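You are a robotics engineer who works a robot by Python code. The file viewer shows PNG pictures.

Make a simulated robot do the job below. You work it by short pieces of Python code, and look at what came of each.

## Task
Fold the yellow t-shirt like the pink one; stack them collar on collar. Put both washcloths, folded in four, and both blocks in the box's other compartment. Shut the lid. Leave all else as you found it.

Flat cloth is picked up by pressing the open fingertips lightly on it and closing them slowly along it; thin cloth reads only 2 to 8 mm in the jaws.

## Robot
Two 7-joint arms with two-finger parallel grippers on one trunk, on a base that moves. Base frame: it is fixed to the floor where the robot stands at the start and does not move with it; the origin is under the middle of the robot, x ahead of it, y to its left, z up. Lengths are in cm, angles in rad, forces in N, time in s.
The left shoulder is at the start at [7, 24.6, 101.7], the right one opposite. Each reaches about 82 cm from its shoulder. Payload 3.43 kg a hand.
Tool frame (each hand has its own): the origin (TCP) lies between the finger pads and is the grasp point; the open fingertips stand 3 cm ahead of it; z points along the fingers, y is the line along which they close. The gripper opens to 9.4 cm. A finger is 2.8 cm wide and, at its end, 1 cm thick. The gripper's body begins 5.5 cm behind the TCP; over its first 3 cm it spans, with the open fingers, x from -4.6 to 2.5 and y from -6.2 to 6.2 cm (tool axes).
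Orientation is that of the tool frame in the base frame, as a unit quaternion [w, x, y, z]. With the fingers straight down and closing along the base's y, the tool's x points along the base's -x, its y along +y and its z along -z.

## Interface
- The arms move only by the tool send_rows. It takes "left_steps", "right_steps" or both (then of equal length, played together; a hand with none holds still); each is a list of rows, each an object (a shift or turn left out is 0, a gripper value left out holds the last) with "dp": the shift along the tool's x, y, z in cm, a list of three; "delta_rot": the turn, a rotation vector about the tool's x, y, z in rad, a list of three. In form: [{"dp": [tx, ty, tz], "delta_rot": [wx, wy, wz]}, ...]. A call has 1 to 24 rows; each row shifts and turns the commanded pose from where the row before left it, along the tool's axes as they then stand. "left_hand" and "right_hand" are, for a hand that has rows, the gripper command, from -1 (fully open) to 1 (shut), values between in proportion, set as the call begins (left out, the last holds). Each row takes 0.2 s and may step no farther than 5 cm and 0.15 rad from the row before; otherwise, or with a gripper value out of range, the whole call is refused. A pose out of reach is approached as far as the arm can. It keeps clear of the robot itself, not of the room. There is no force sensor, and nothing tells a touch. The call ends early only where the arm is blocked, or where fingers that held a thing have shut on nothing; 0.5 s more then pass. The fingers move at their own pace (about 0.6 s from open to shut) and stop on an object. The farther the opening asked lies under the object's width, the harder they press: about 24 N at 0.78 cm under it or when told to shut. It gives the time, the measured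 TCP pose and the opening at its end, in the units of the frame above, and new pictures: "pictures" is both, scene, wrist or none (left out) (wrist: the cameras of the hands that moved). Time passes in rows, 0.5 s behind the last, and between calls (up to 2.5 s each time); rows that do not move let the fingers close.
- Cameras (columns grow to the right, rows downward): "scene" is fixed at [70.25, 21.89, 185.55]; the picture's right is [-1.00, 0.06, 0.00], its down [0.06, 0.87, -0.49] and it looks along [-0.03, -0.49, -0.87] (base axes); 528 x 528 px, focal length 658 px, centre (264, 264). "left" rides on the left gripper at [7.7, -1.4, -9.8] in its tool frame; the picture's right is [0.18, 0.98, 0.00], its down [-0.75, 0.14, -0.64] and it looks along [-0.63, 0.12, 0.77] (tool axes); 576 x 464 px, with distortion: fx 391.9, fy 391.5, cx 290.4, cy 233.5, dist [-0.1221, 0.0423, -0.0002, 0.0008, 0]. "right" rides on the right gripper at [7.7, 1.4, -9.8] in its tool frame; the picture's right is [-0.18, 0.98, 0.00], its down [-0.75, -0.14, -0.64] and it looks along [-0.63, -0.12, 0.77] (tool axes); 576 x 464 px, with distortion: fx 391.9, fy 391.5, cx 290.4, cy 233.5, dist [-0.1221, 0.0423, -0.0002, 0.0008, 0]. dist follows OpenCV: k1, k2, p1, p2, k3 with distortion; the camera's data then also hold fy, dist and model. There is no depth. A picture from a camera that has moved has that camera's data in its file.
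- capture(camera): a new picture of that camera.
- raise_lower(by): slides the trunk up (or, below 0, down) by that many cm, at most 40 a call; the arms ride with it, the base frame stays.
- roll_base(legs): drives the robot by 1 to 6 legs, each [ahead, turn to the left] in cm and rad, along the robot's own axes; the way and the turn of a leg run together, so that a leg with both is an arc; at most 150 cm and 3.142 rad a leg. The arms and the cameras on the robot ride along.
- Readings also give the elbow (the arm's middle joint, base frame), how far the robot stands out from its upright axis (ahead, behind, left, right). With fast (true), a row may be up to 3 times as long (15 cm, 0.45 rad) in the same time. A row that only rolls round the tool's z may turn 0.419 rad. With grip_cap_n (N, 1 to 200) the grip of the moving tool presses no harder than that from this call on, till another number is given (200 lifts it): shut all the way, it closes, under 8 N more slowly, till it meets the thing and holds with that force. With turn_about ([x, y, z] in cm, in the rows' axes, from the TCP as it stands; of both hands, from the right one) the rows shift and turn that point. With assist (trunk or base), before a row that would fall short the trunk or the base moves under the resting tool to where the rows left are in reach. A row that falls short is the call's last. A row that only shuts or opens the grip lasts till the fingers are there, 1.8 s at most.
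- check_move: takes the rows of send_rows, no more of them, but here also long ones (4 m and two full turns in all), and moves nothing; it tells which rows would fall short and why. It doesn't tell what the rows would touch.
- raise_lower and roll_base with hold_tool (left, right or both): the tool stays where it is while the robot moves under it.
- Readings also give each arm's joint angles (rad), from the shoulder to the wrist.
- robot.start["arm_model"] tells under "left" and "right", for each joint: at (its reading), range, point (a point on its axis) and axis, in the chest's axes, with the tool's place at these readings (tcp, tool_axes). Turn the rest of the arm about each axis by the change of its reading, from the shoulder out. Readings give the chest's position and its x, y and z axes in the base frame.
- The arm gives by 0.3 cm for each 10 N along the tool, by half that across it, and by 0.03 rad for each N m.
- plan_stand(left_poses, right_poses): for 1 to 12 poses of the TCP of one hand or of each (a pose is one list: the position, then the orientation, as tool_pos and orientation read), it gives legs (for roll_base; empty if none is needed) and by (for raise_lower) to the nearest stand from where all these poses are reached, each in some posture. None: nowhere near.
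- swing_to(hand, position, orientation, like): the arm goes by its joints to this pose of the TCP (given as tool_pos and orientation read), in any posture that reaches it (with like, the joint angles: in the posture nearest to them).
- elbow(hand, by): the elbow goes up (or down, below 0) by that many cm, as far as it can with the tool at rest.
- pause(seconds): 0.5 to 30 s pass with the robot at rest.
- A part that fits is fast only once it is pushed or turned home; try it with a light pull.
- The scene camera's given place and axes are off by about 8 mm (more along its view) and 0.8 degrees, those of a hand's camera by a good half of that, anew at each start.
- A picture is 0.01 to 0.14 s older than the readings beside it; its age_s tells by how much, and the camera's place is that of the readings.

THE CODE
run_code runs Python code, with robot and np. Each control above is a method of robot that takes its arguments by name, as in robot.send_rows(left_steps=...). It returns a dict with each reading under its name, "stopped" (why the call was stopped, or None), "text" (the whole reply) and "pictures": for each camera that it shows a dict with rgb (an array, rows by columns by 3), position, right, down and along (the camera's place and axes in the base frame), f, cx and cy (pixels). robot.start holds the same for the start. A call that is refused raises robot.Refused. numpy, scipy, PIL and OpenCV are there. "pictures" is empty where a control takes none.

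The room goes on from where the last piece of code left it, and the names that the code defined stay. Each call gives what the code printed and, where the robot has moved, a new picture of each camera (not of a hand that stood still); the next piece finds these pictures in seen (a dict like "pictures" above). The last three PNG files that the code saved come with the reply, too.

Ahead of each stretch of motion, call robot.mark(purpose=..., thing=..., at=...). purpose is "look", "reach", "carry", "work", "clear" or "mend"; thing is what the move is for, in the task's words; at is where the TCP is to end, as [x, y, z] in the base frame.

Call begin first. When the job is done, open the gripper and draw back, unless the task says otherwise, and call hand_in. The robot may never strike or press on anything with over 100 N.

Request:
begin()

```text
The code runs in /workdir/runs/start0.
t: 0.0
left_tool_pos: [47.0, 13.41, 125.54]
left_orientation: [0.001, 0.001, 1.0, 0.0]
left_opening: 9.39
left_joint angles: [2.779, 0.017, 0.503, 0.813, 0.922, -2.677, 1.508]
left_elbow: [19.7, 23.7, 127.8]
right_tool_pos: [40.66, -27.47, 121.32]
right_orientation: [-0.001, -0.001, 1.0, 0.0]
right_opening: 9.39
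right_joint angles: [2.841, 0.723, 0.949, 1.415, 1.18, 2.772, 2.52]
right_elbow: [15.6, -42.0, 123.4]
trunk travel left (down, up): [-59.7, 24.3]
robot x, y, heading: [0.14, 0.44, 0.005]
stands out: [52.0, 27.0, 31.0, 50.0]
chest position: [0.01, -0.01, 101.65]
chest axes: [[1.0, 0.0, -0.0001], [0.0, 1.0, 0.0001], [0.0001, -0.0001, 1.0]]
at 0 s; pictures: scene, right, left
```

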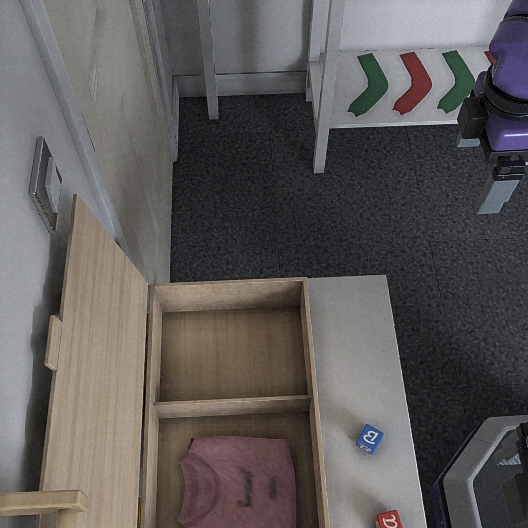

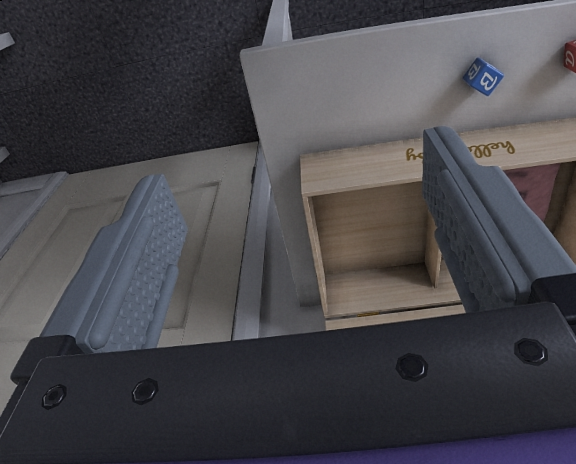

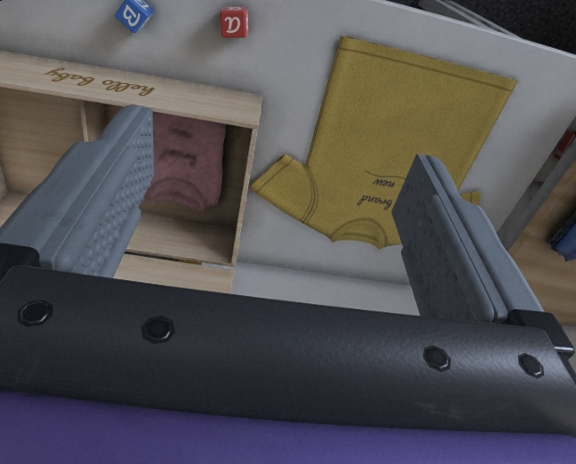

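```python
import numpy as np, cv2, json
from PIL import Image
s=robot.start
for k,v in s.items():
    if k not in('pictures',):
        print(k, ':', str(v)[:2500])
for c,p in s['pictures'].items():
    print(c,{k:(v if k!='rgb' else v.shape) for k,v in p.items()})
    Image.fromarray(p['rgb']).resize((p['rgb'].shape[1]*2,p['rgb'].shape[0]*2),Image.LANCZOS).save(f'start_{c}.png')
print([m for m in dir(robot) if not m.startswith('_')])
```

```text
stopped : None
text : t: 0.0
left_tool_pos: [47.0, 13.41, 125.54]
left_orientation: [0.001, 0.001, 1.0, 0.0]
left_opening: 9.39
left_joint angles: [2.779, 0.017, 0.503, 0.813, 0.922, -2.677, 1.508]
left_elbow: [19.7, 23.7, 127.8]
right_tool_pos: [40.66, -27.47, 121.32]
right_orientation: [-0.001, -0.001, 1.0, 0.0]
right_opening: 9.39
right_joint angles: [2.841, 0.723, 0.949, 1.415, 1.18, 2.772, 2.52]
right_elbow: [15.6, -42.0, 123.4]
trunk travel left (down, up): [-59.7, 24.3]
robot x, y, heading: [0.14, 0.44, 0.005]
stands out: [52.0, 27.0, 31.0, 50.0]
chest position: [0.01, -0.01, 101.65]
chest axes: [[1.0, 0.0, -0.0001], [0.0, 1.0, 0.0001], [0.0001, -0.0001, 1.0]]
t : 0.0
left_tool_pos : [47.0, 13.41, 125.54]
left_orientation : [0.001, 0.001, 1.0, 0.0]
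left_opening : 9.39
left_joint angles : [2.779, 0.017, 0.503, 0.813, 0.922, -2.677, 1.508]
left_elbow : [19.7, 23.7, 127.8]
right_tool_pos : [40.66, -27.47, 121.32]
right_orientation : [-0.001, -0.001, 1.0, 0.0]
right_opening : 9.39
right_joint angles : [2.841, 0.723, 0.949, 1.415, 1.18, 2.772, 2.52]
right_elbow : [15.6, -42.0, 123.4]
trunk travel left (down, up) : [-59.7, 24.3]
robot x, y, heading : [0.14, 0.44, 0.005]
stands out : [52.0, 27.0, 31.0, 50.0]
chest position : [0.01, -0.01, 101.65]
chest axes : [[1.0, 0.0, -0.0001], [0.0, 1.0, 0.0001], [0.0001, -0.0001, 1.0]]
arm_model : {'left': {'at': [2.77856, 0.01745, 0.50265, 0.8135, 0.92223, -2.67681, 1.50849], 'range': [[-1.15192, 2.96706], [-0.40143, 2.56563], [-2.56563, 2.56563], [0.03491, 2.51327], [-2.86234, 2.86234], [-2.86234, 2.86234], [-3.00197, 3.00197]], 'point': [[6.99, 17.72, 0.01], [6.99, 24.64, 0.01], [10.07, 24.79, 8.12], [19.71, 23.72, 26.17], [27.8, 21.12, 33.32], [46.94, 13.43, 42.91], [46.95, 13.43, 37.41]], 'axis': [[0.0, -1.0, 0.0001], [-0.9348, 0.0, 0.3551], [-0.355, -0.0176, -0.9347], [0.4449, 0.8762, -0.1855], [-0.8414, 0.3379, -0.4217], [-0.8653, -0.0521, 0.4986], [-0.0018, 0.0002, 1.0]], 'slides': [False, False, False, False, False, False, False], 'tcp': [46.97, 13.43, 23.91], 'tool_axes': [[-1.0, 0.002, -0.0018], [0.002, 1.0, -0.0002], [0.0018, -0.0002, -1.0]]}, 'right': {'at': [2.84087, 0.72222, 0.94911, 1.41511, 1.18037, 2.77176, 2.52095], 'range': [[-1.15192, 2.96706], [-0.40143, 2.56563], [-2.56563, 2.56563], [0.03491, 2.51327], [-2.86234, 2.86234], [-2.86234, 2.86234], [-3.00197, 3.00197]], 'point': [[6.99, -17.7, 0.01], [6.99, -24.62, 0.01], [8.92, -30.36, 6.24], [15.54, -41.95, 21.77], [23.8, -38.81, 28.51], [40.66, -27.43, 38.69], [40.65, -27.44, 33.19]], 'axis': [[0.0, -1.0, 0.0001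], [0.9551, 0.0, -0.2961], [0.2222, -0.6609, 0.7168], [-0.6625, 0.4371, 0.6084], [0.7412, 0.5002, 0.4477], [0.502, 0.7047, -0.5013], [-0.0011, -0.0009, -1.0]], 'slides': [False, False, False, False, False, False, False], 'tcp': [40.63, -27.45, 19.69], 'tool_axes': [[-1.0, -0.0014, 0.0011], [-0.0014, 1.0, -0.0009], [-0.0011, -0.0009, -1.0]]}}
scene {'position': array([ 70.25,  21.89, 185.55]), 'right': array([-0.9979,  0.0645,  0.    ]), 'down': array([ 0.0563,  0.8711, -0.4879]), 'along': array([-0.0315, -0.4869, -0.8729]), 'f': 657.9, 'cx': 264.0, 'cy': 264.0, 'age_s': 0.101, 'rgb': (528, 528, 3)}
right {'position': array([ 32.91, -26.1 , 131.11]), 'right': array([ 0.1841,  0.983 , -0.0018]), 'down': array([ 0.7546, -0.1402,  0.641 ]), 'along': array([ 0.6298, -0.1193, -0.7676]), 'f': 391.9, 'cx': 290.4, 'cy': 233.5, 'fy': 391.5, 'dist': array([-0.1221,  0.0423, -0.0002,  0.0008,  0.    ]), 'model': 'radial', 'age_s': 0.019, 'rgb': (464, 576, 3)}
left {'position': array([ 39.25,  12.02, 135.25]), 'right': array([-0.181 ,  0.9835, -0.001 ]), 'down': array([0.7532, 0.1392, 0.6429]), 'along': array([ 0.6325,  0.1156, -0.7659]), 'f': 391.9, 'cx': 290.4, 'cy': 233.5, 'fy': 391.5, 'dist': array([-0.1221,  0.0423, -0.0002,  0.0008,  0.    ]), 'model': 'radial', 'age_s': 0.044, 'rgb': (464, 576, 3)}
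['Refused', 'start']
at 0 s; pictures: start_scene.png, start_right.png, start_left.png
```

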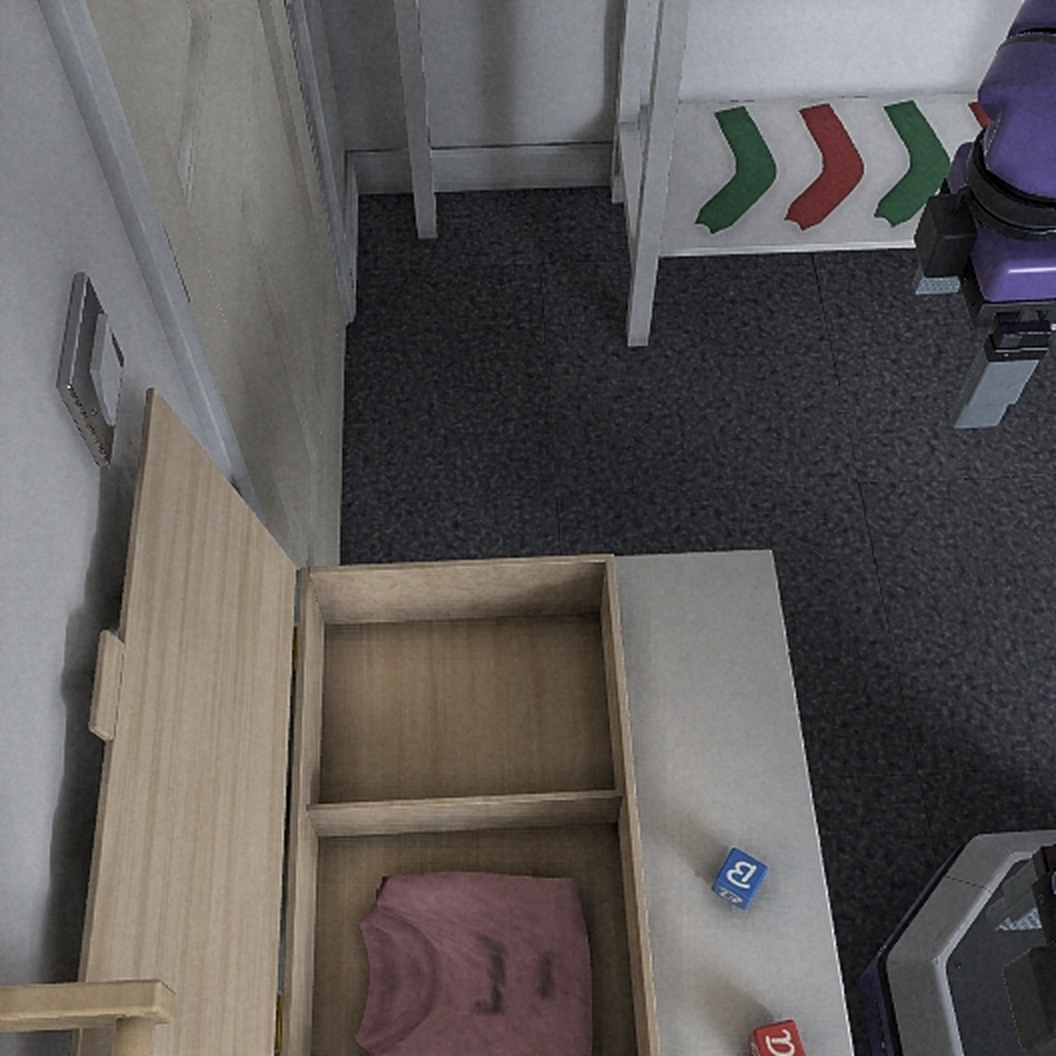

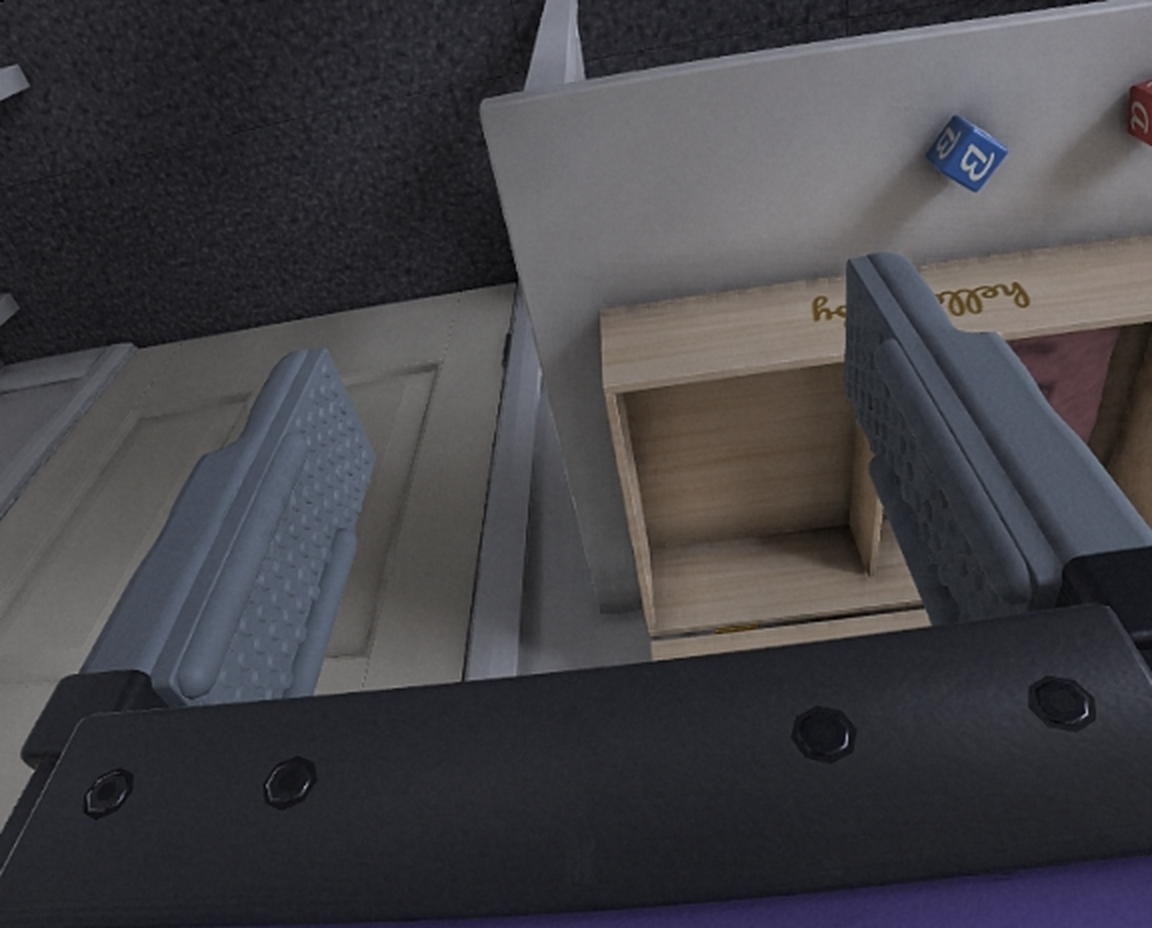

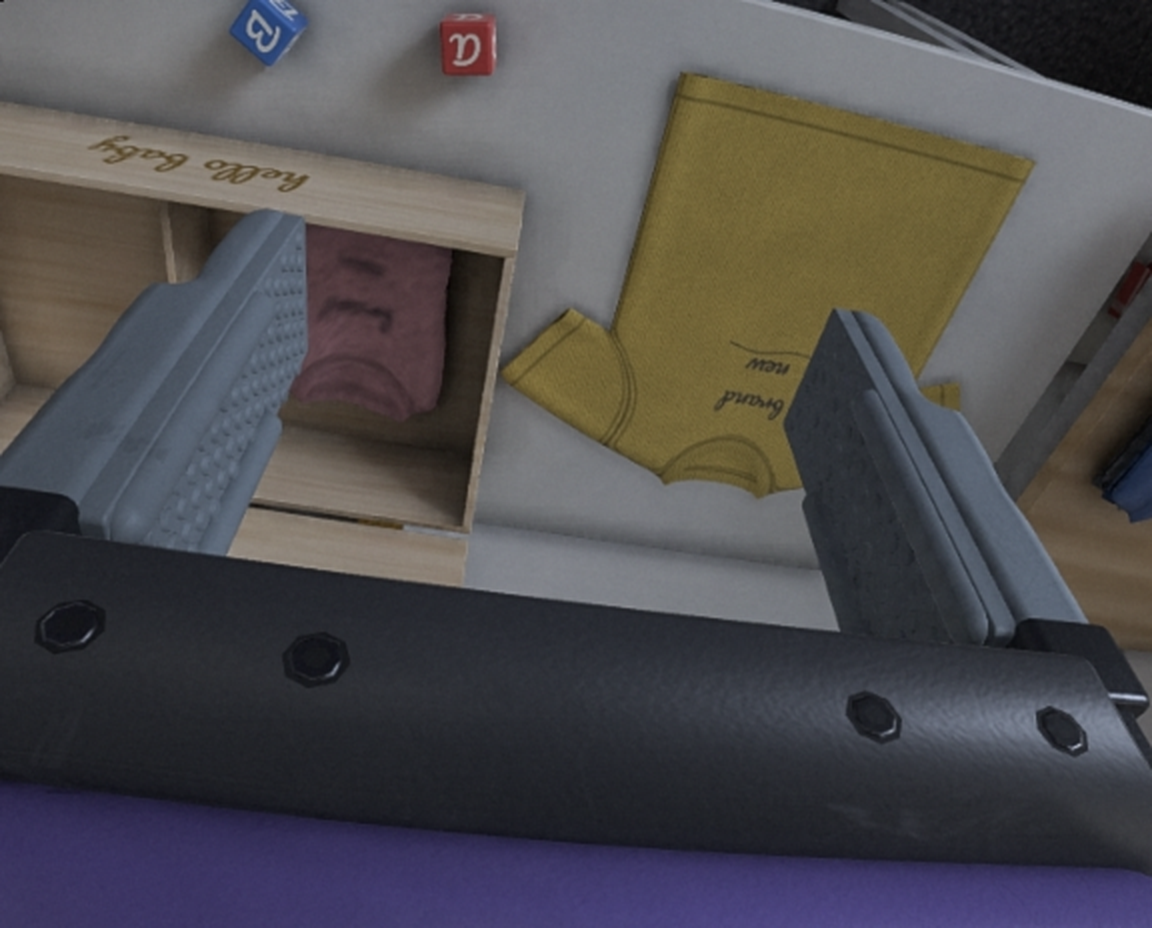

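```python
from scipy.spatial.transform import Rotation as Rot
def ray(p,u,v):
    if 'dist' in p and p['dist'] is not None:
        K=np.array([[p['f'],0,p['cx']],[0,p['fy'],p['cy']],[0,0,1]])
        x,y=cv2.undistortPointsIter(np.array([[[u,v]]],float),K,np.array(p['dist']),None,None,(cv2.TERM_CRITERIA_COUNT|cv2.TERM_CRITERIA_EPS,50,1e-9))[0,0]
    else:
        x,y=(u-p['cx'])/p['f'],(v-p['cy'])/p['f']
    d=x*np.array(p['right'])+y*np.array(p['down'])+np.array(p['along'])
    return np.array(p['position'],float),d/np.linalg.norm(d)
def onz(p,u,v,z):
    o,d=ray(p,u,v); return o+d*(z-o[2])/d[2]
def onplane(p,u,v,ax,val):
    o,d=ray(p,u,v); return o+d*(val-o[ax])/d[ax]
def proj(p,X):
    X=np.atleast_2d(np.array(X,float))-np.array(p['position'])
    x=X@np.array(p['right']);y=X@np.array(p['down']);z=X@np.array(p['along'])
    x=x/z;y=y/z
    if 'dist' in p and p['dist'] is not None:
        k1,k2,p1,p2,k3=p['dist'];r2=x*x+y*y
        f=1+k1*r2+k2*r2**2+k3*r2**3
        x,y=x*f+2*p1*x*y+p2*(r2+2*x*x),y*f+p1*(r2+2*y*y)+2*p2*x*y
        return np.stack([p['f']*x+p['cx'],p['fy']*y+p['cy']],1)
    return np.stack([p['f']*x+p['cx'],p['f']*y+p['cy']],1)
def tri(*obs):
    A=np.zeros((3,3));b=np.zeros(3);rs=[]
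    for p,u,v in obs:
        o,d=ray(p,u,v);M=np.eye(3)-np.outer(d,d);A+=M;b+=M@o;rs.append((o,M))
    X=np.linalg.solve(A,b)
    return X.round(2),[round(float(np.linalg.norm(M@(X-o))),2) for o,M in rs]
def crop(p,x0,y0,x1,y1,s,name,grid=20,gamma=1.0):
    im=p['rgb'][y0:y1,x0:x1]
    if gamma!=1: im=(255*(im/255.)**gamma).astype(np.uint8)
    im=cv2.resize(im,None,fx=s,fy=s,interpolation=cv2.INTER_CUBIC).copy()
    if grid:
        for x in range((x0+grid-1)//grid*grid,x1,grid):
            X=int((x-x0+.5)*s);cv2.line(im,(X,0),(X,8),(255,255,0),1);cv2.putText(im,str(x),(X-10,20),0,0.38,(255,255,0),1)
        for y in range((y0+grid-1)//grid*grid,y1,grid):
            Y=int((y-y0+.5)*s);cv2.line(im,(0,Y),(8,Y),(255,255,0),1);cv2.putText(im,str(y),(10,Y+4),0,0.38,(255,255,0),1)
    Image.fromarray(im).save(name)
def ortho(p,z,xr,yr,ppc,name=None,gamma=1.0,grid=5):
    # top view: picture up = +x, picture left = +y
    xs=np.arange(xr[1],xr[0],-1/ppc);ys=np.arange(yr[1],yr[0],-1/ppc)
    Y,X=np.meshgrid(ys,xs);P=np.stack([X.ravel(),Y.ravel(),np.full(X.size,z)],1)
    uv=proj(p,P);dep=(P-p['position'])@p['along']
    rr=np.linalg.norm(np.cross(P-p['position'],p['along']),axis=1)/np.maximum(dep,1e-6)
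    uv[(dep<=0)|(rr>1.3)]=-10
    im=cv2.remap(p['rgb'],uv[:,0].reshape(X.shape).astype(np.float32),uv[:,1].reshape(X.shape).astype(np.float32),cv2.INTER_CUBIC)
    if gamma!=1: im=(255*(im/255.)**gamma).astype(np.uint8)
    im=im.copy()
    if grid:
        ov=im.copy()
        for x in range(int(np.ceil(xr[0]/grid))*grid,int(xr[1])+1,grid):
            r=int(round((xr[1]-x)*ppc));cv2.line(ov,(0,r),(im.shape[1],r),(0,255,255),1);cv2.putText(im,str(x),(2,r-2),0,0.42,(255,255,255),1);cv2.putText(ov,str(x),(2,r-2),0,0.42,(255,255,255),1)
        for y in range(int(np.ceil(yr[0]/grid))*grid,int(yr[1])+1,grid):
            c=int(round((yr[1]-y)*ppc));cv2.line(ov,(c,0),(c,im.shape[0]),(0,255,255),1);cv2.putText(im,str(y),(c+2,12),0,0.42,(255,255,255),1);cv2.putText(ov,str(y),(c+2,12),0,0.42,(255,255,255),1)
        im=cv2.addWeighted(im,0.75,ov,0.25,0)
    if name: Image.fromarray(im).save(name)
    return im
S0,R0,L0=[s['pictures'][k] for k in('scene','right','left')]
print('blue top',tri((S0,371,436),(R0,488,81),(L0,131,17)))
print('box corner front right top',tri((S0,306.5,277.5),(R0,302,194.5)))
print('table corner',tri((S0,386,274.5),(R0,241,50)))
print('box back right top',tri((S0,150,285),(R0,326,318)))
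print('divider front',tri((S0,309,396),(L0,82,102)))
print('divider back',tri((S0,155,403),(R0,435,287)))
print('red top',tri((S0,389,521),(L0,234,23)))
crop(S0,0,160,528,528,2,'a.png')
crop(L0,0,0,300,300,4,'b.png',gamma=0.7)
crop(L0,276,0,576,330,3,'c.png',gamma=0.7)
```

```text
blue top (array([51.92, -4.71, 83.31]), [1.15, 0.49, 0.99])
box corner front right top (array([ 60.26, -29.28,  89.74]), [0.72, 0.72])
table corner (array([ 44.36, -34.42,  78.81]), [0.48, 0.48])
box back right top (array([ 85.95, -29.55,  89.55]), [0.59, 0.59])
divider front (array([61.2 , -9.56, 89.  ]), [0.84, 0.84])
divider back (array([ 85.39, -10.51,  86.34]), [0.59, 0.59])
red top (array([50.72,  7.71, 80.97]), [0.96, 0.96])
at 0 s; pictures: a.png, b.png, c.png
```

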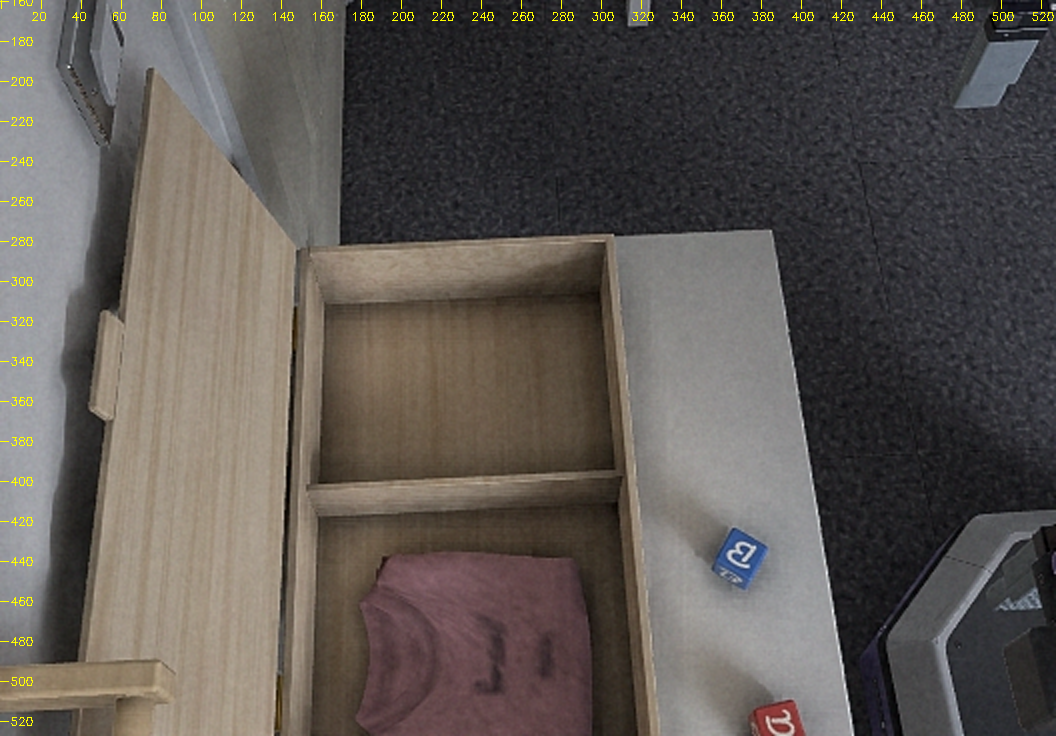

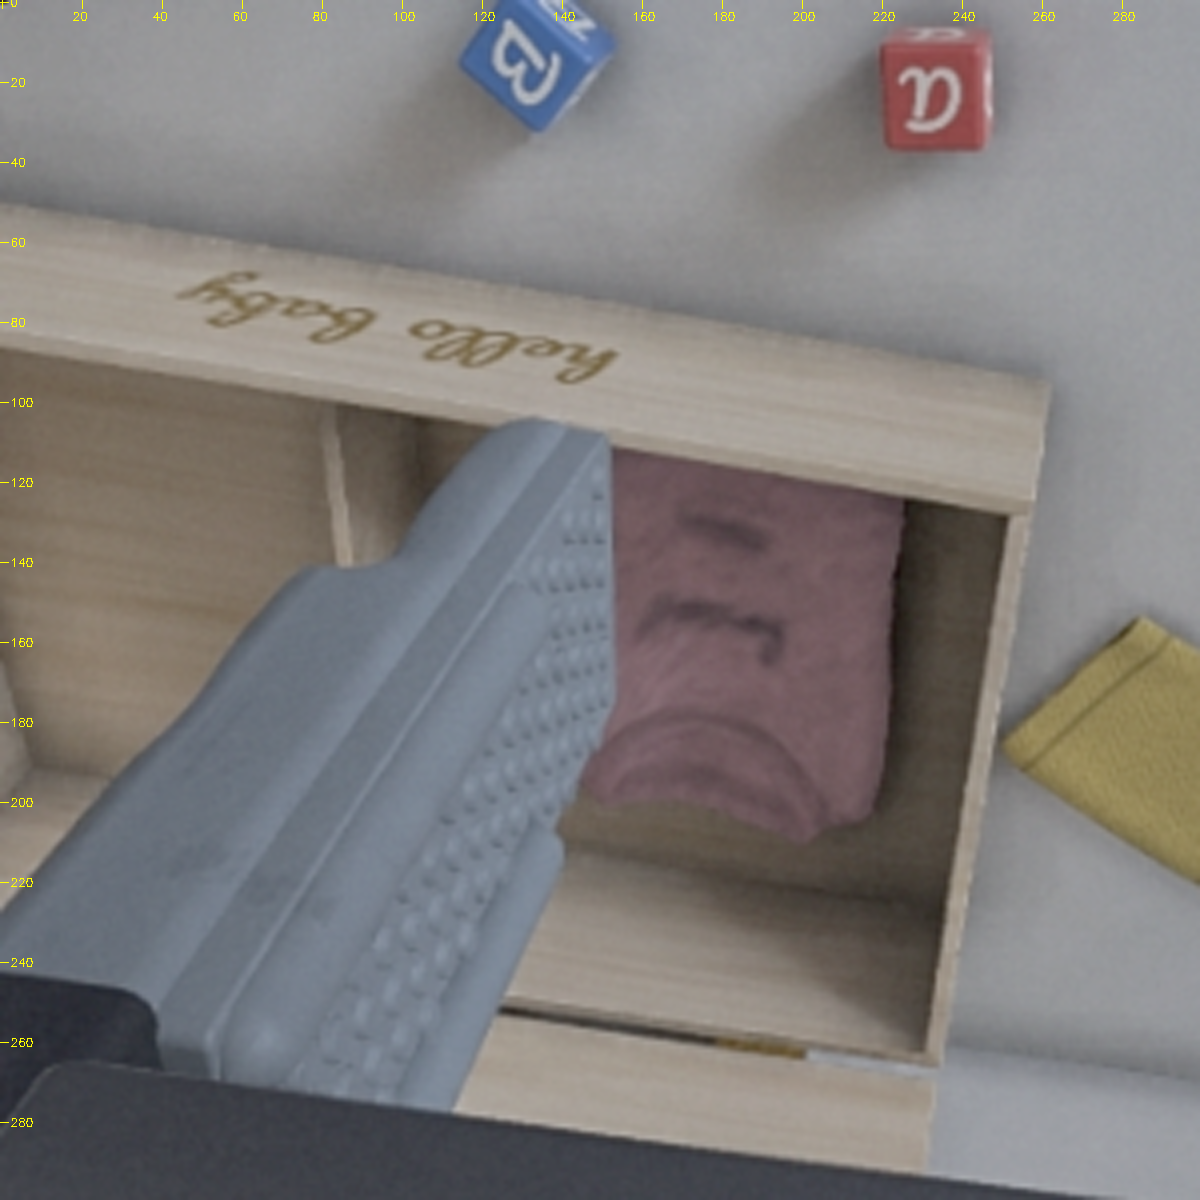

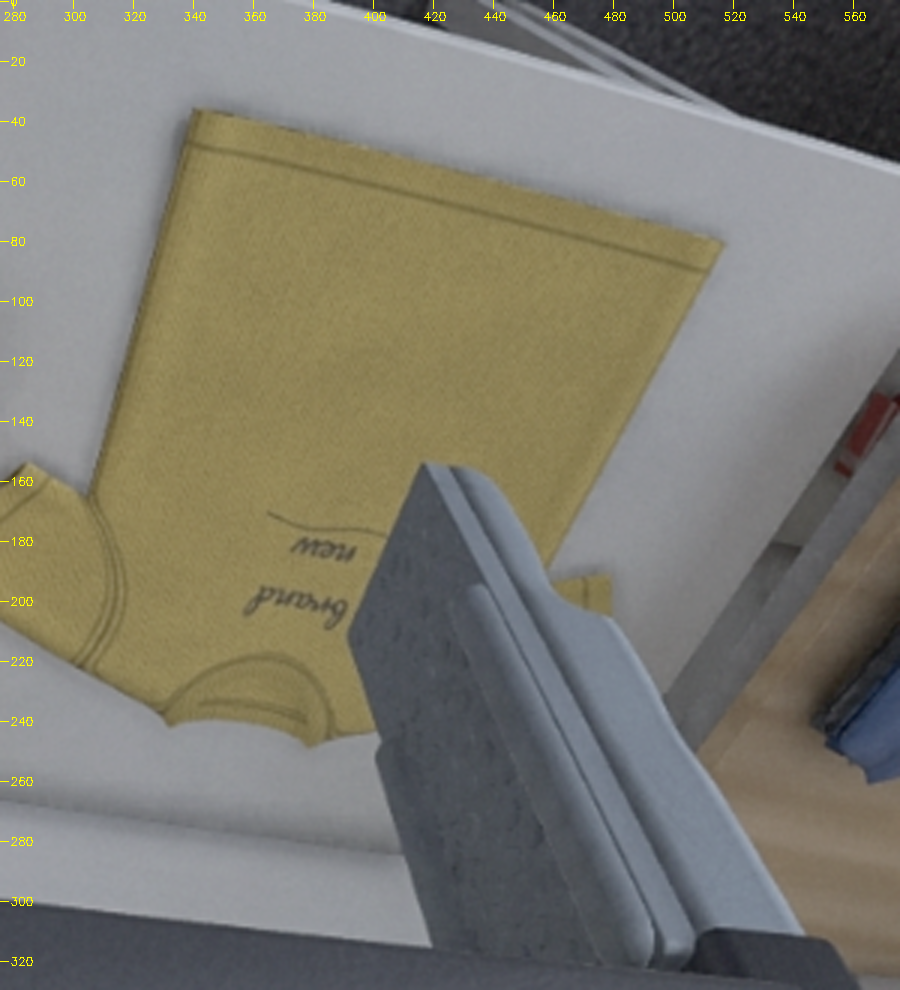

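```python
ortho(L0,78.5,(35,100),(-30,90),9,'a.png',gamma=0.7)
ortho(S0,78.5,(30,100),(-45,25),12,'b.png',gamma=0.7)
crop(S0,264,0,528,230,4,'c.png',gamma=0.7)
```

```text
at 0 s; pictures: a.png, b.png, c.png
```

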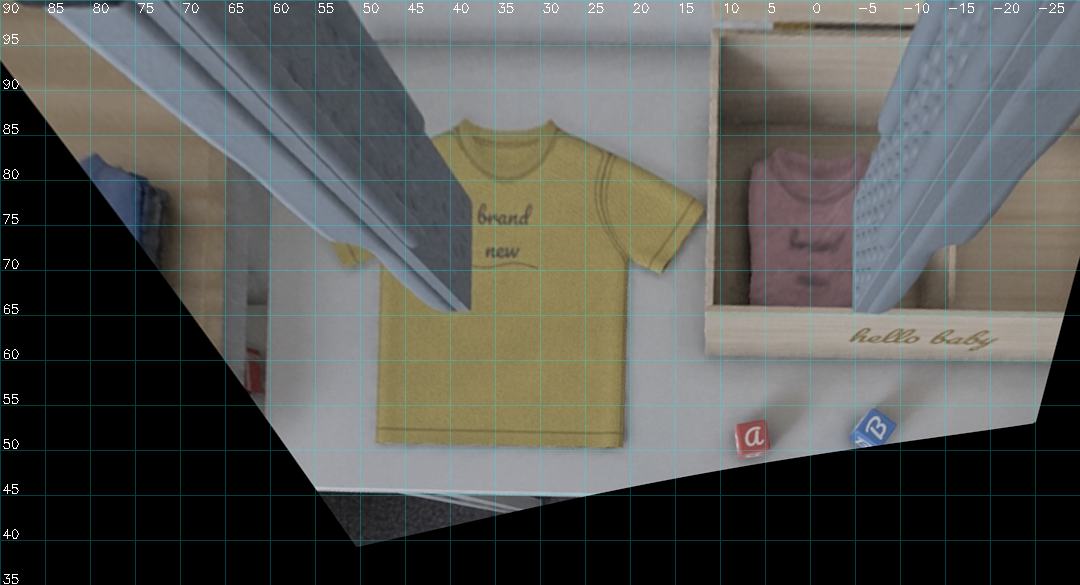

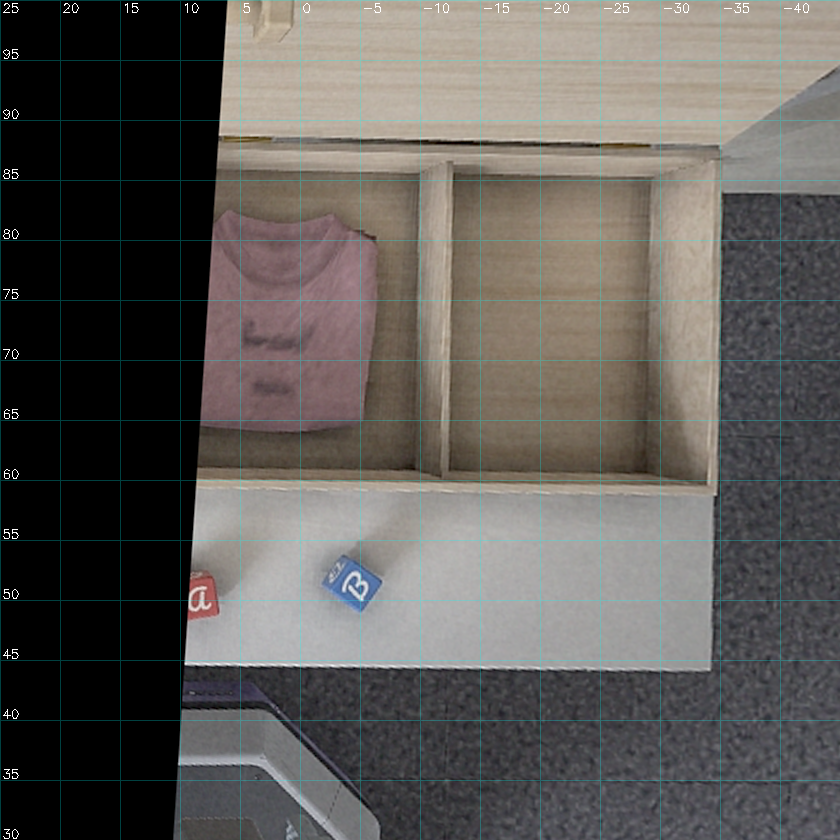

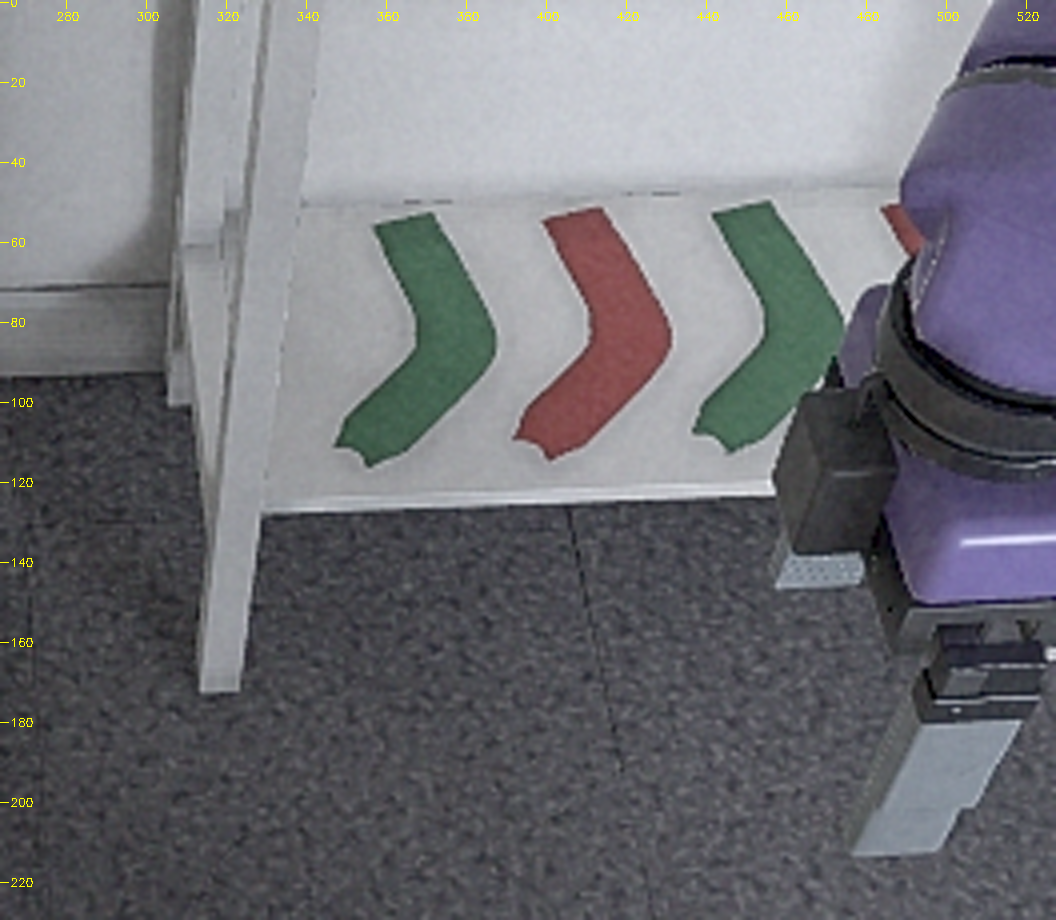

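```python
from scipy.spatial.transform import Slerp
ST={'last':robot.start}
LOG=[]
def Rq(q): return Rot.from_quat([q[1],q[2],q[3],q[0]])
def qR(R):
    q=R.as_quat(); return [float(q[3]),float(q[0]),float(q[1]),float(q[2])]
RD=Rot.from_matrix(np.array([[-1,0,0],[0,1,0],[0,0,-1.]]))
def ori(yaw=0,pitch=0,roll=0):
    # degrees; pitch>0: fingers point ahead; roll>0: fingers point to the left (before yaw)
    return Rot.from_euler('z',yaw,degrees=True)*Rot.from_euler('y',-pitch,degrees=True)*Rot.from_euler('x',roll,degrees=True)*RD
def pose(h):
    r=ST['last']; return np.array(r[h+'_tool_pos'],float),Rq(r[h+'_orientation'])
def upd(r,show=True):
    m=dict(ST['last']); m.update(r); ST['last']=m; LOG.append(r)
    if show:
        print('t',r.get('t'),'stopped:',r.get('stopped'))
        for h in('left','right'):
            p,R=pose(h); e=(R*RD.inv()).as_euler('ZYX',degrees=True)
            print(' ',h,p,'yaw/pitch/roll',np.round([e[0],-e[1],e[2]],1),'open',m[h+'_opening'],'elbow',m[h+'_elbow'])
    return r
def to_rows(p0,R0,poses):
    rows=[];p,R=np.array(p0,float),R0
    for q,Q in poses:
        rows.append({'dp':[float(v) for v in R.inv().apply(np.array(q)-p)],'delta_rot':[float(v) for v in (R.inv()*Q).as_rotvec()]})
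        p,R=np.array(q,float),Q
    return rows
def nrows(p0,R0,wps,v=4.5,w=0.135):
    out=[];p,R=p0,R0
    for q,Q in wps:
        out.append(max(np.linalg.norm(np.array(q)-p)/v,(R.inv()*Q).magnitude()/w,1e-4));p,R=np.array(q,float),Q
    return np.array(out)
def sample(p0,R0,wps,T,ts,smooth=False):
    P=np.array([p0]+[w[0] for w in wps],float);Rs=Rot.concatenate([R0]+[w[1] for w in wps])
    ts=np.clip(ts,0,T[-1])
    if smooth and len(wps)>1:
        from scipy.interpolate import PchipInterpolator
        X=PchipInterpolator(T,P)(ts)
    else: X=np.stack([np.interp(ts,T,P[:,i]) for i in range(3)],1)
    Q=Slerp(T,Rs)(ts)
    return [(X[i],Q[i]) for i in range(len(ts))]
def plan(L=None,R=None,v=4.5,w=0.135,smooth=True,start=None):
    W={h:x for h,x in(('left',L),('right',R)) if x is not None}
    st={h:(start[h] if start and h in start else pose(h)) for h in W}
    vv=v if np.ndim(v)==0 else None
    d={}
    for h in W:
        if vv is not None: d[h]=nrows(*st[h],W[h],v,w)
        else:
            ps=[st[h]]+list(W[h]); d[h]=np.array([nrows(np.array(ps[i][0],float),ps[i][1],[ps[i+1]],v[i],w)[0] for i in range(len(W[h]))])
    if len(W)==2 and len(L)==len(R):
        m=np.maximum(d['left'],d['right']); d={h:m for h in W}
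    n=int(np.ceil(max(x.sum() for x in d.values())-1e-6)); n=max(n,1)
    while True:
        out={};ok=True
        for h in W:
            T=np.r_[0,np.cumsum(d[h])];T=T/T[-1]
            out[h]=to_rows(*st[h],sample(*st[h],W[h],T,np.arange(1,n+1)/n,smooth))
            for r in out[h]:
                if np.linalg.norm(r['dp'])>4.95 or np.linalg.norm(r['delta_rot'])>0.148: ok=False
        if ok: return out
        n+=1
def go(L=None,R=None,v=4.5,w=0.135,lh=None,rh=None,pics='none',smooth=True,start=None,show=True,hold=0,**kw):
    rows=plan(L,R,v,w,smooth,start)
    for h in rows: rows[h]+= [{'dp':[0,0,0]}]*hold
    n=len(next(iter(rows.values())));k=int(np.ceil(n/24));sz=int(np.ceil(n/k))
    for i in range(0,n,sz):
        a={h+'_steps':rows[h][i:i+sz] for h in rows}
        if lh is not None and 'left' in rows: a['left_hand']=lh
        if rh is not None and 'right' in rows: a['right_hand']=rh
        if i+sz>=n and pics!='none': a['pictures']=pics
        r=robot.send_rows(**a,**kw); upd(r,show and (i+sz>=n or r['stopped'] is not None))
        if r['stopped']: print(r['text']); break
    return r
def chk(L=None,R=None,start=None):
    a={}
    for h,W in(('left',L),('right',R)):
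        if W is not None: a[h+'_steps']=to_rows(*pose(h),W)
    r=robot.check_move(**a); print(r['text']); return r
tgt=[([45,27,127],ori(28,32))]
chk(L=tgt)
robot.mark(purpose='look',thing='washcloths and the rail above the yellow t-shirt',at=[45,27,127])
r=go(L=tgt,pics='wrist')
L1=r['pictures']['left']
Image.fromarray((255*(L1['rgb'][::-1,::-1]/255.)**0.7).astype(np.uint8)).resize((1152,928),Image.LANCZOS).save('a.png')
```

```text
every row is in reach
t 1.9 stopped: None
  left [ 44.98  27.02 127.03] yaw/pitch/roll [28.  31.9  0. ] open 9.39 elbow [13.2, 39.7, 125.8]
  right [ 40.68 -27.5  121.3 ] yaw/pitch/roll [ 0.1 -0.1  0. ] open 9.39 elbow [15.6, -42.0, 123.4]
at 2 s; pictures: scene, left, a.png
```

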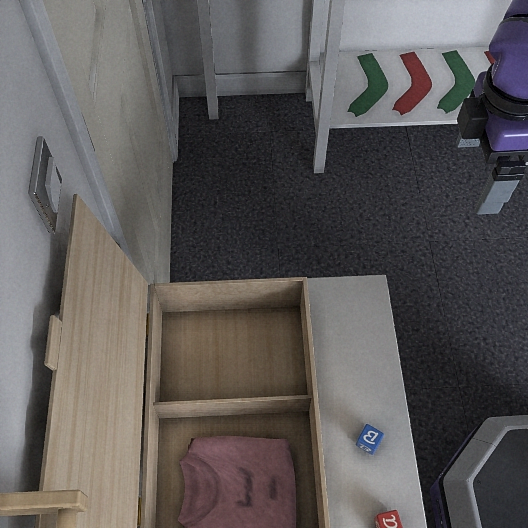

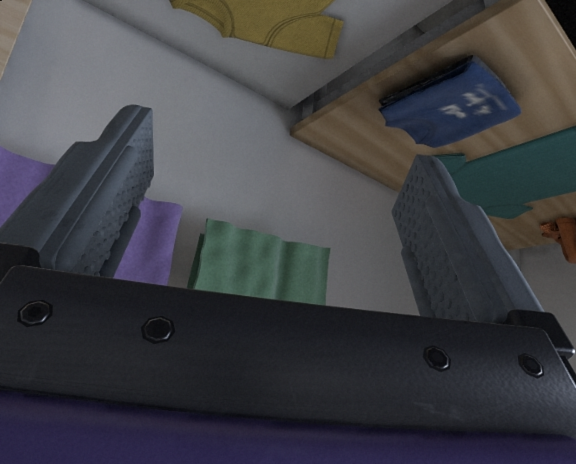

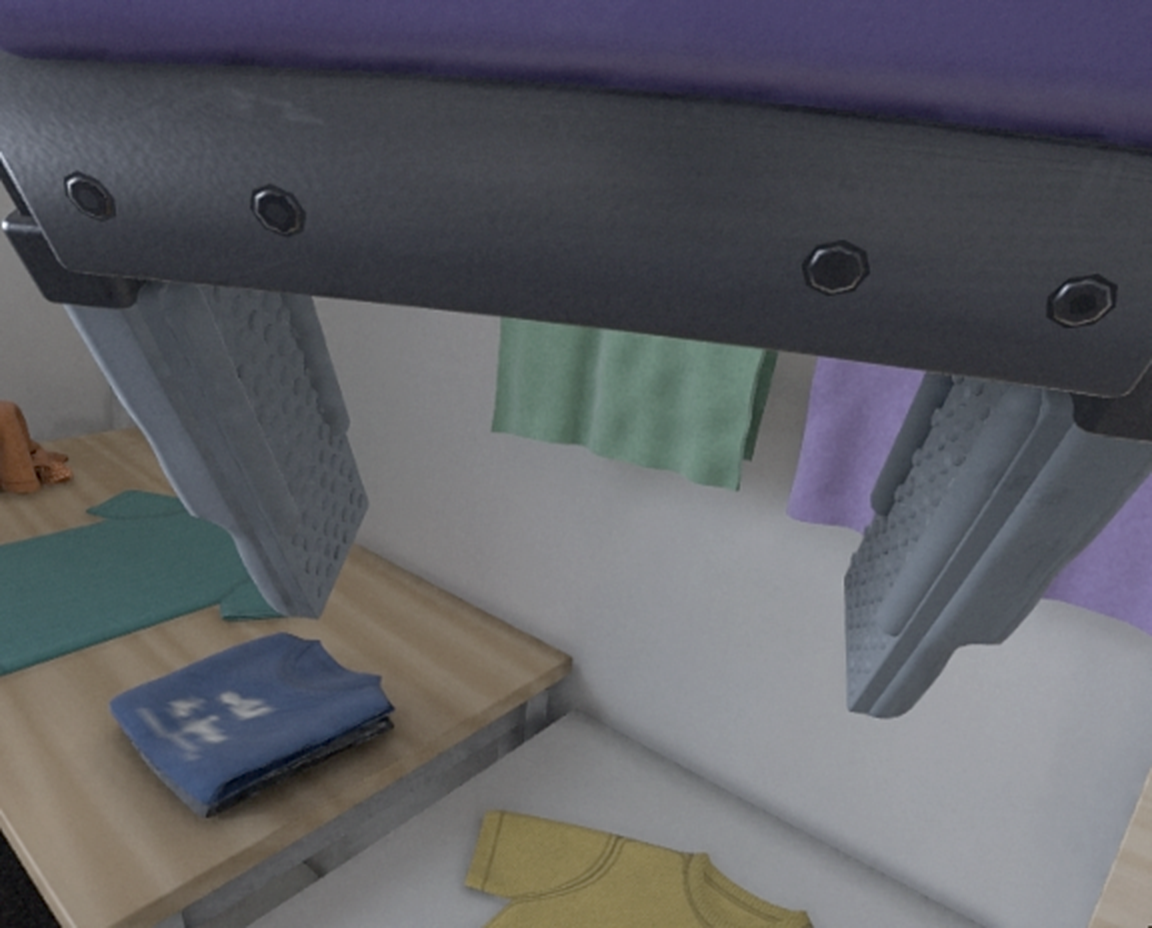

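```python
tgt=[([44,42,128],ori(-14,62))]
chk(L=tgt)
robot.mark(purpose='look',thing='washcloths on the rail',at=[44,42,128])
r=go(L=tgt,pics='wrist')
L2=r['pictures']['left']
Image.fromarray((255*(L2['rgb'][::-1,::-1]/255.)**0.7).astype(np.uint8)).resize((1152,928),Image.LANCZOS).save('a.png')
```

```text
every row is in reach
t 3.9 stopped: None
  left [ 44.04  41.98 127.96] yaw/pitch/roll [-14.2  62.1   0.3] open 9.39 elbow [11.2, 52.6, 108.4]
  right [ 40.68 -27.5  121.3 ] yaw/pitch/roll [ 0.1 -0.1  0. ] open 9.39 elbow [15.6, -42.0, 123.4]
at 4 s; pictures: scene, left, a.png
```

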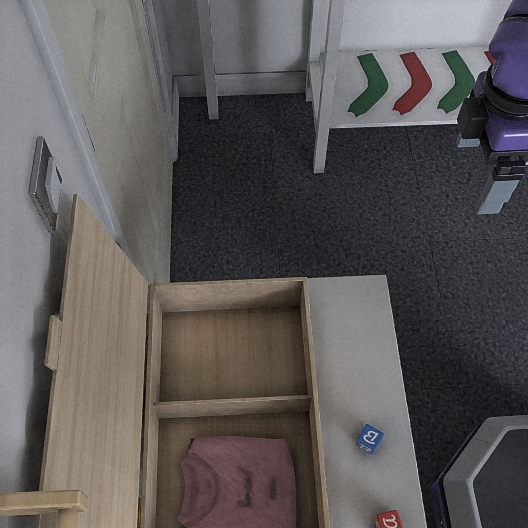

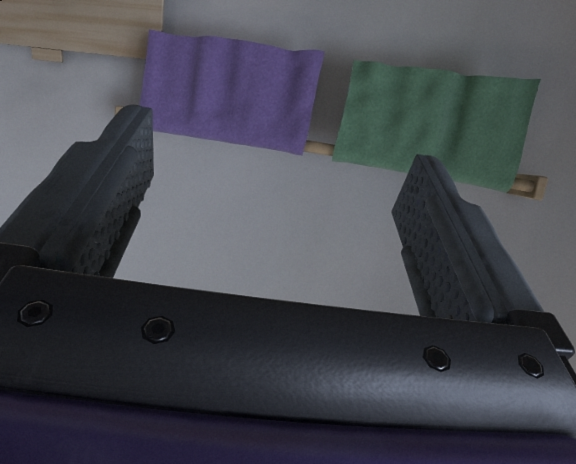

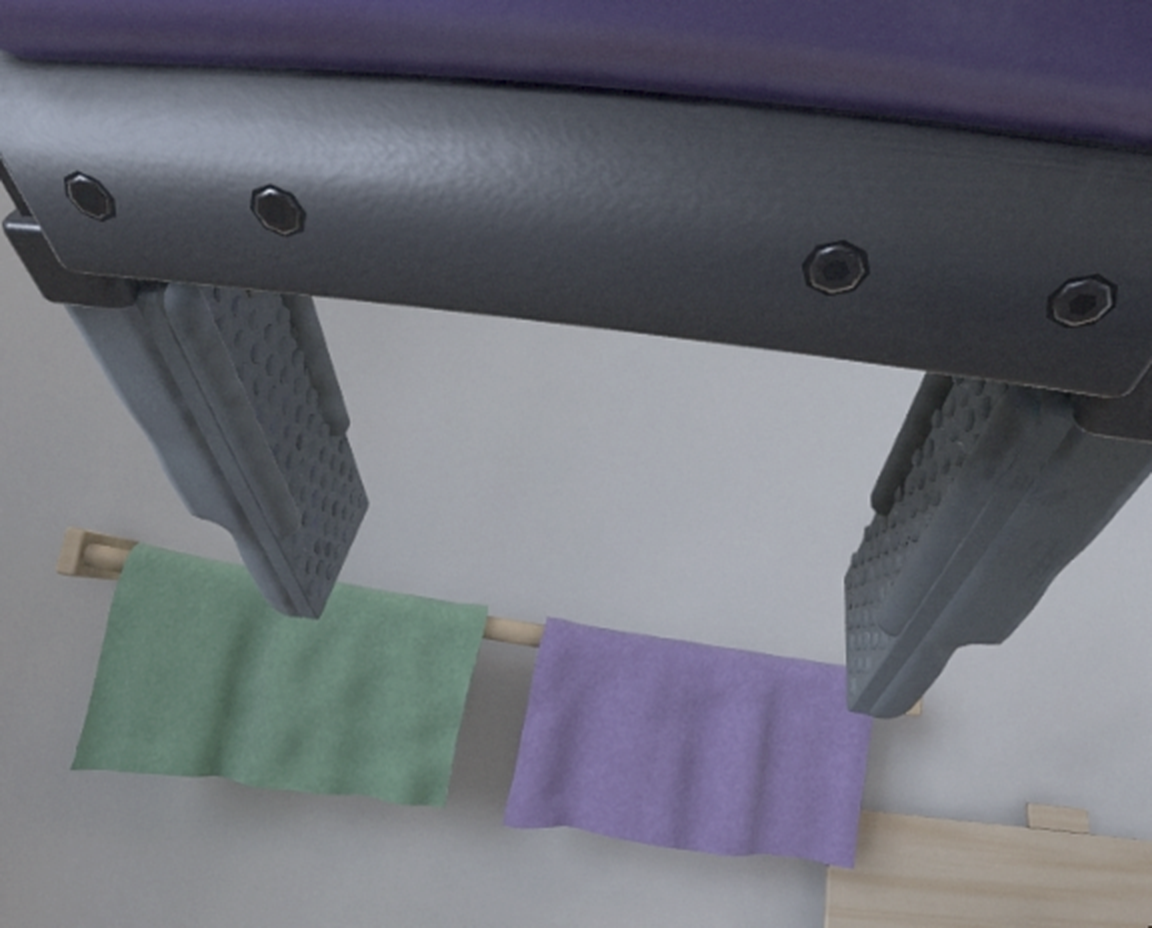

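```python
print('green bottom left',tri((L1,330,248),(L2,540,79.5)))
print('green bottom right',tri((L1,207,218.5),(L2,354,61.5)))
print('purple bottom left',tri((L1,182,205.5),(L2,323.5,50.5)))
print('bracket',tri((S0,85,495),(L2,116,107)))
print('lid handle',tri((S0,46,366),(L2,62,62)),tri((S0,50,316),(L2,31,58)))
for n,(u,v) in dict(gTL=(510,192),gTR=(332,161),pTL=(302,154),pBR=(149,31),brL=(546,178),brL2=(541,199),rodL=(525,187),rodM=(318,148.5)).items():
    print(n,[onplane(L2,u,v,0,x).round(1) for x in(84,86)])
for z in(77.5,78.5,79.5):
  print(z,'collar L',onz(L0,379,248,z).round(1),onz(L1,222,37,z).round(1),'collar R',onz(L0,332,241,z).round(1),onz(L1,172,8,z).round(1))
print(tri((L0,379,248),(L1,223,37)),tri((L0,332,241),(L1,172,8)))
ortho(L1,78.5,(55,100),(20,100),12,'a.png',gamma=0.7)
crop(L2,0,0,576,230,2,'b.png',gamma=0.7)
crop(L1,140,0,440,310,3,'c.png',gamma=0.7)
```

```text
green bottom left (array([ 86.85,  65.63, 110.54]), [0.07, 0.07])
green bottom right (array([ 87.08,  41.36, 112.09]), [0.02, 0.02])
purple bottom left (array([ 86.75,  37.11, 111.38]), [0.07, 0.07])
bracket (array([ 85.38,   9.23, 122.83]), [0.87, 0.87])
lid handle (array([ 92.16,  -6.25, 116.13]), [1.03, 1.03]) (array([ 92.24, -12.54, 115.96]), [1.15, 1.15])
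gTL [array([ 84. ,  64.1, 125.6]), array([ 86. ,  64.9, 125.6])]
gTR [array([ 84. ,  40.9, 125.7]), array([ 86. ,  40.8, 125.7])]
pTL [array([ 84. ,  36.9, 125.5]), array([ 86. ,  36.6, 125.5])]
pBR [array([ 84.,  13., 112.]), array([ 86. ,  11.8, 111.5])]
brL [array([ 84. ,  68.2, 123. ]), array([ 86. ,  69.1, 122.9])]
brL2 [array([ 84. ,  68.2, 125.7]), array([ 86. ,  69.2, 125.7])]
rodL [array([ 84. ,  65.8, 124.6]), array([ 86. ,  66.7, 124.6])]
rodM [array([ 84. ,  38.8, 124.4]), array([ 86. ,  38.7, 124.4])]
77.5 collar L [87.4 38.8 77.5] [88.6 38.3 77.5] collar R [87.3 29.1 77.5] [88.5 28.6 77.5]
78.5 collar L [86.6 38.4 78.5] [87.6 37.9 78.5] collar R [86.5 28.8 78.5] [87.5 28.4 78.5]
79.5 collar L [85.8 37.9 79.5] [86.6 37.6 79.5] collar R [85.7 28.5 79.5] [86.5 28.3 79.5]
(array([83.53, 36.68, 82.34]), [0.12, 0.12]) (array([83.28, 27.7 , 82.56]), [0.14, 0.14])
at 4 s; pictures: a.png, b.png, c.png
```

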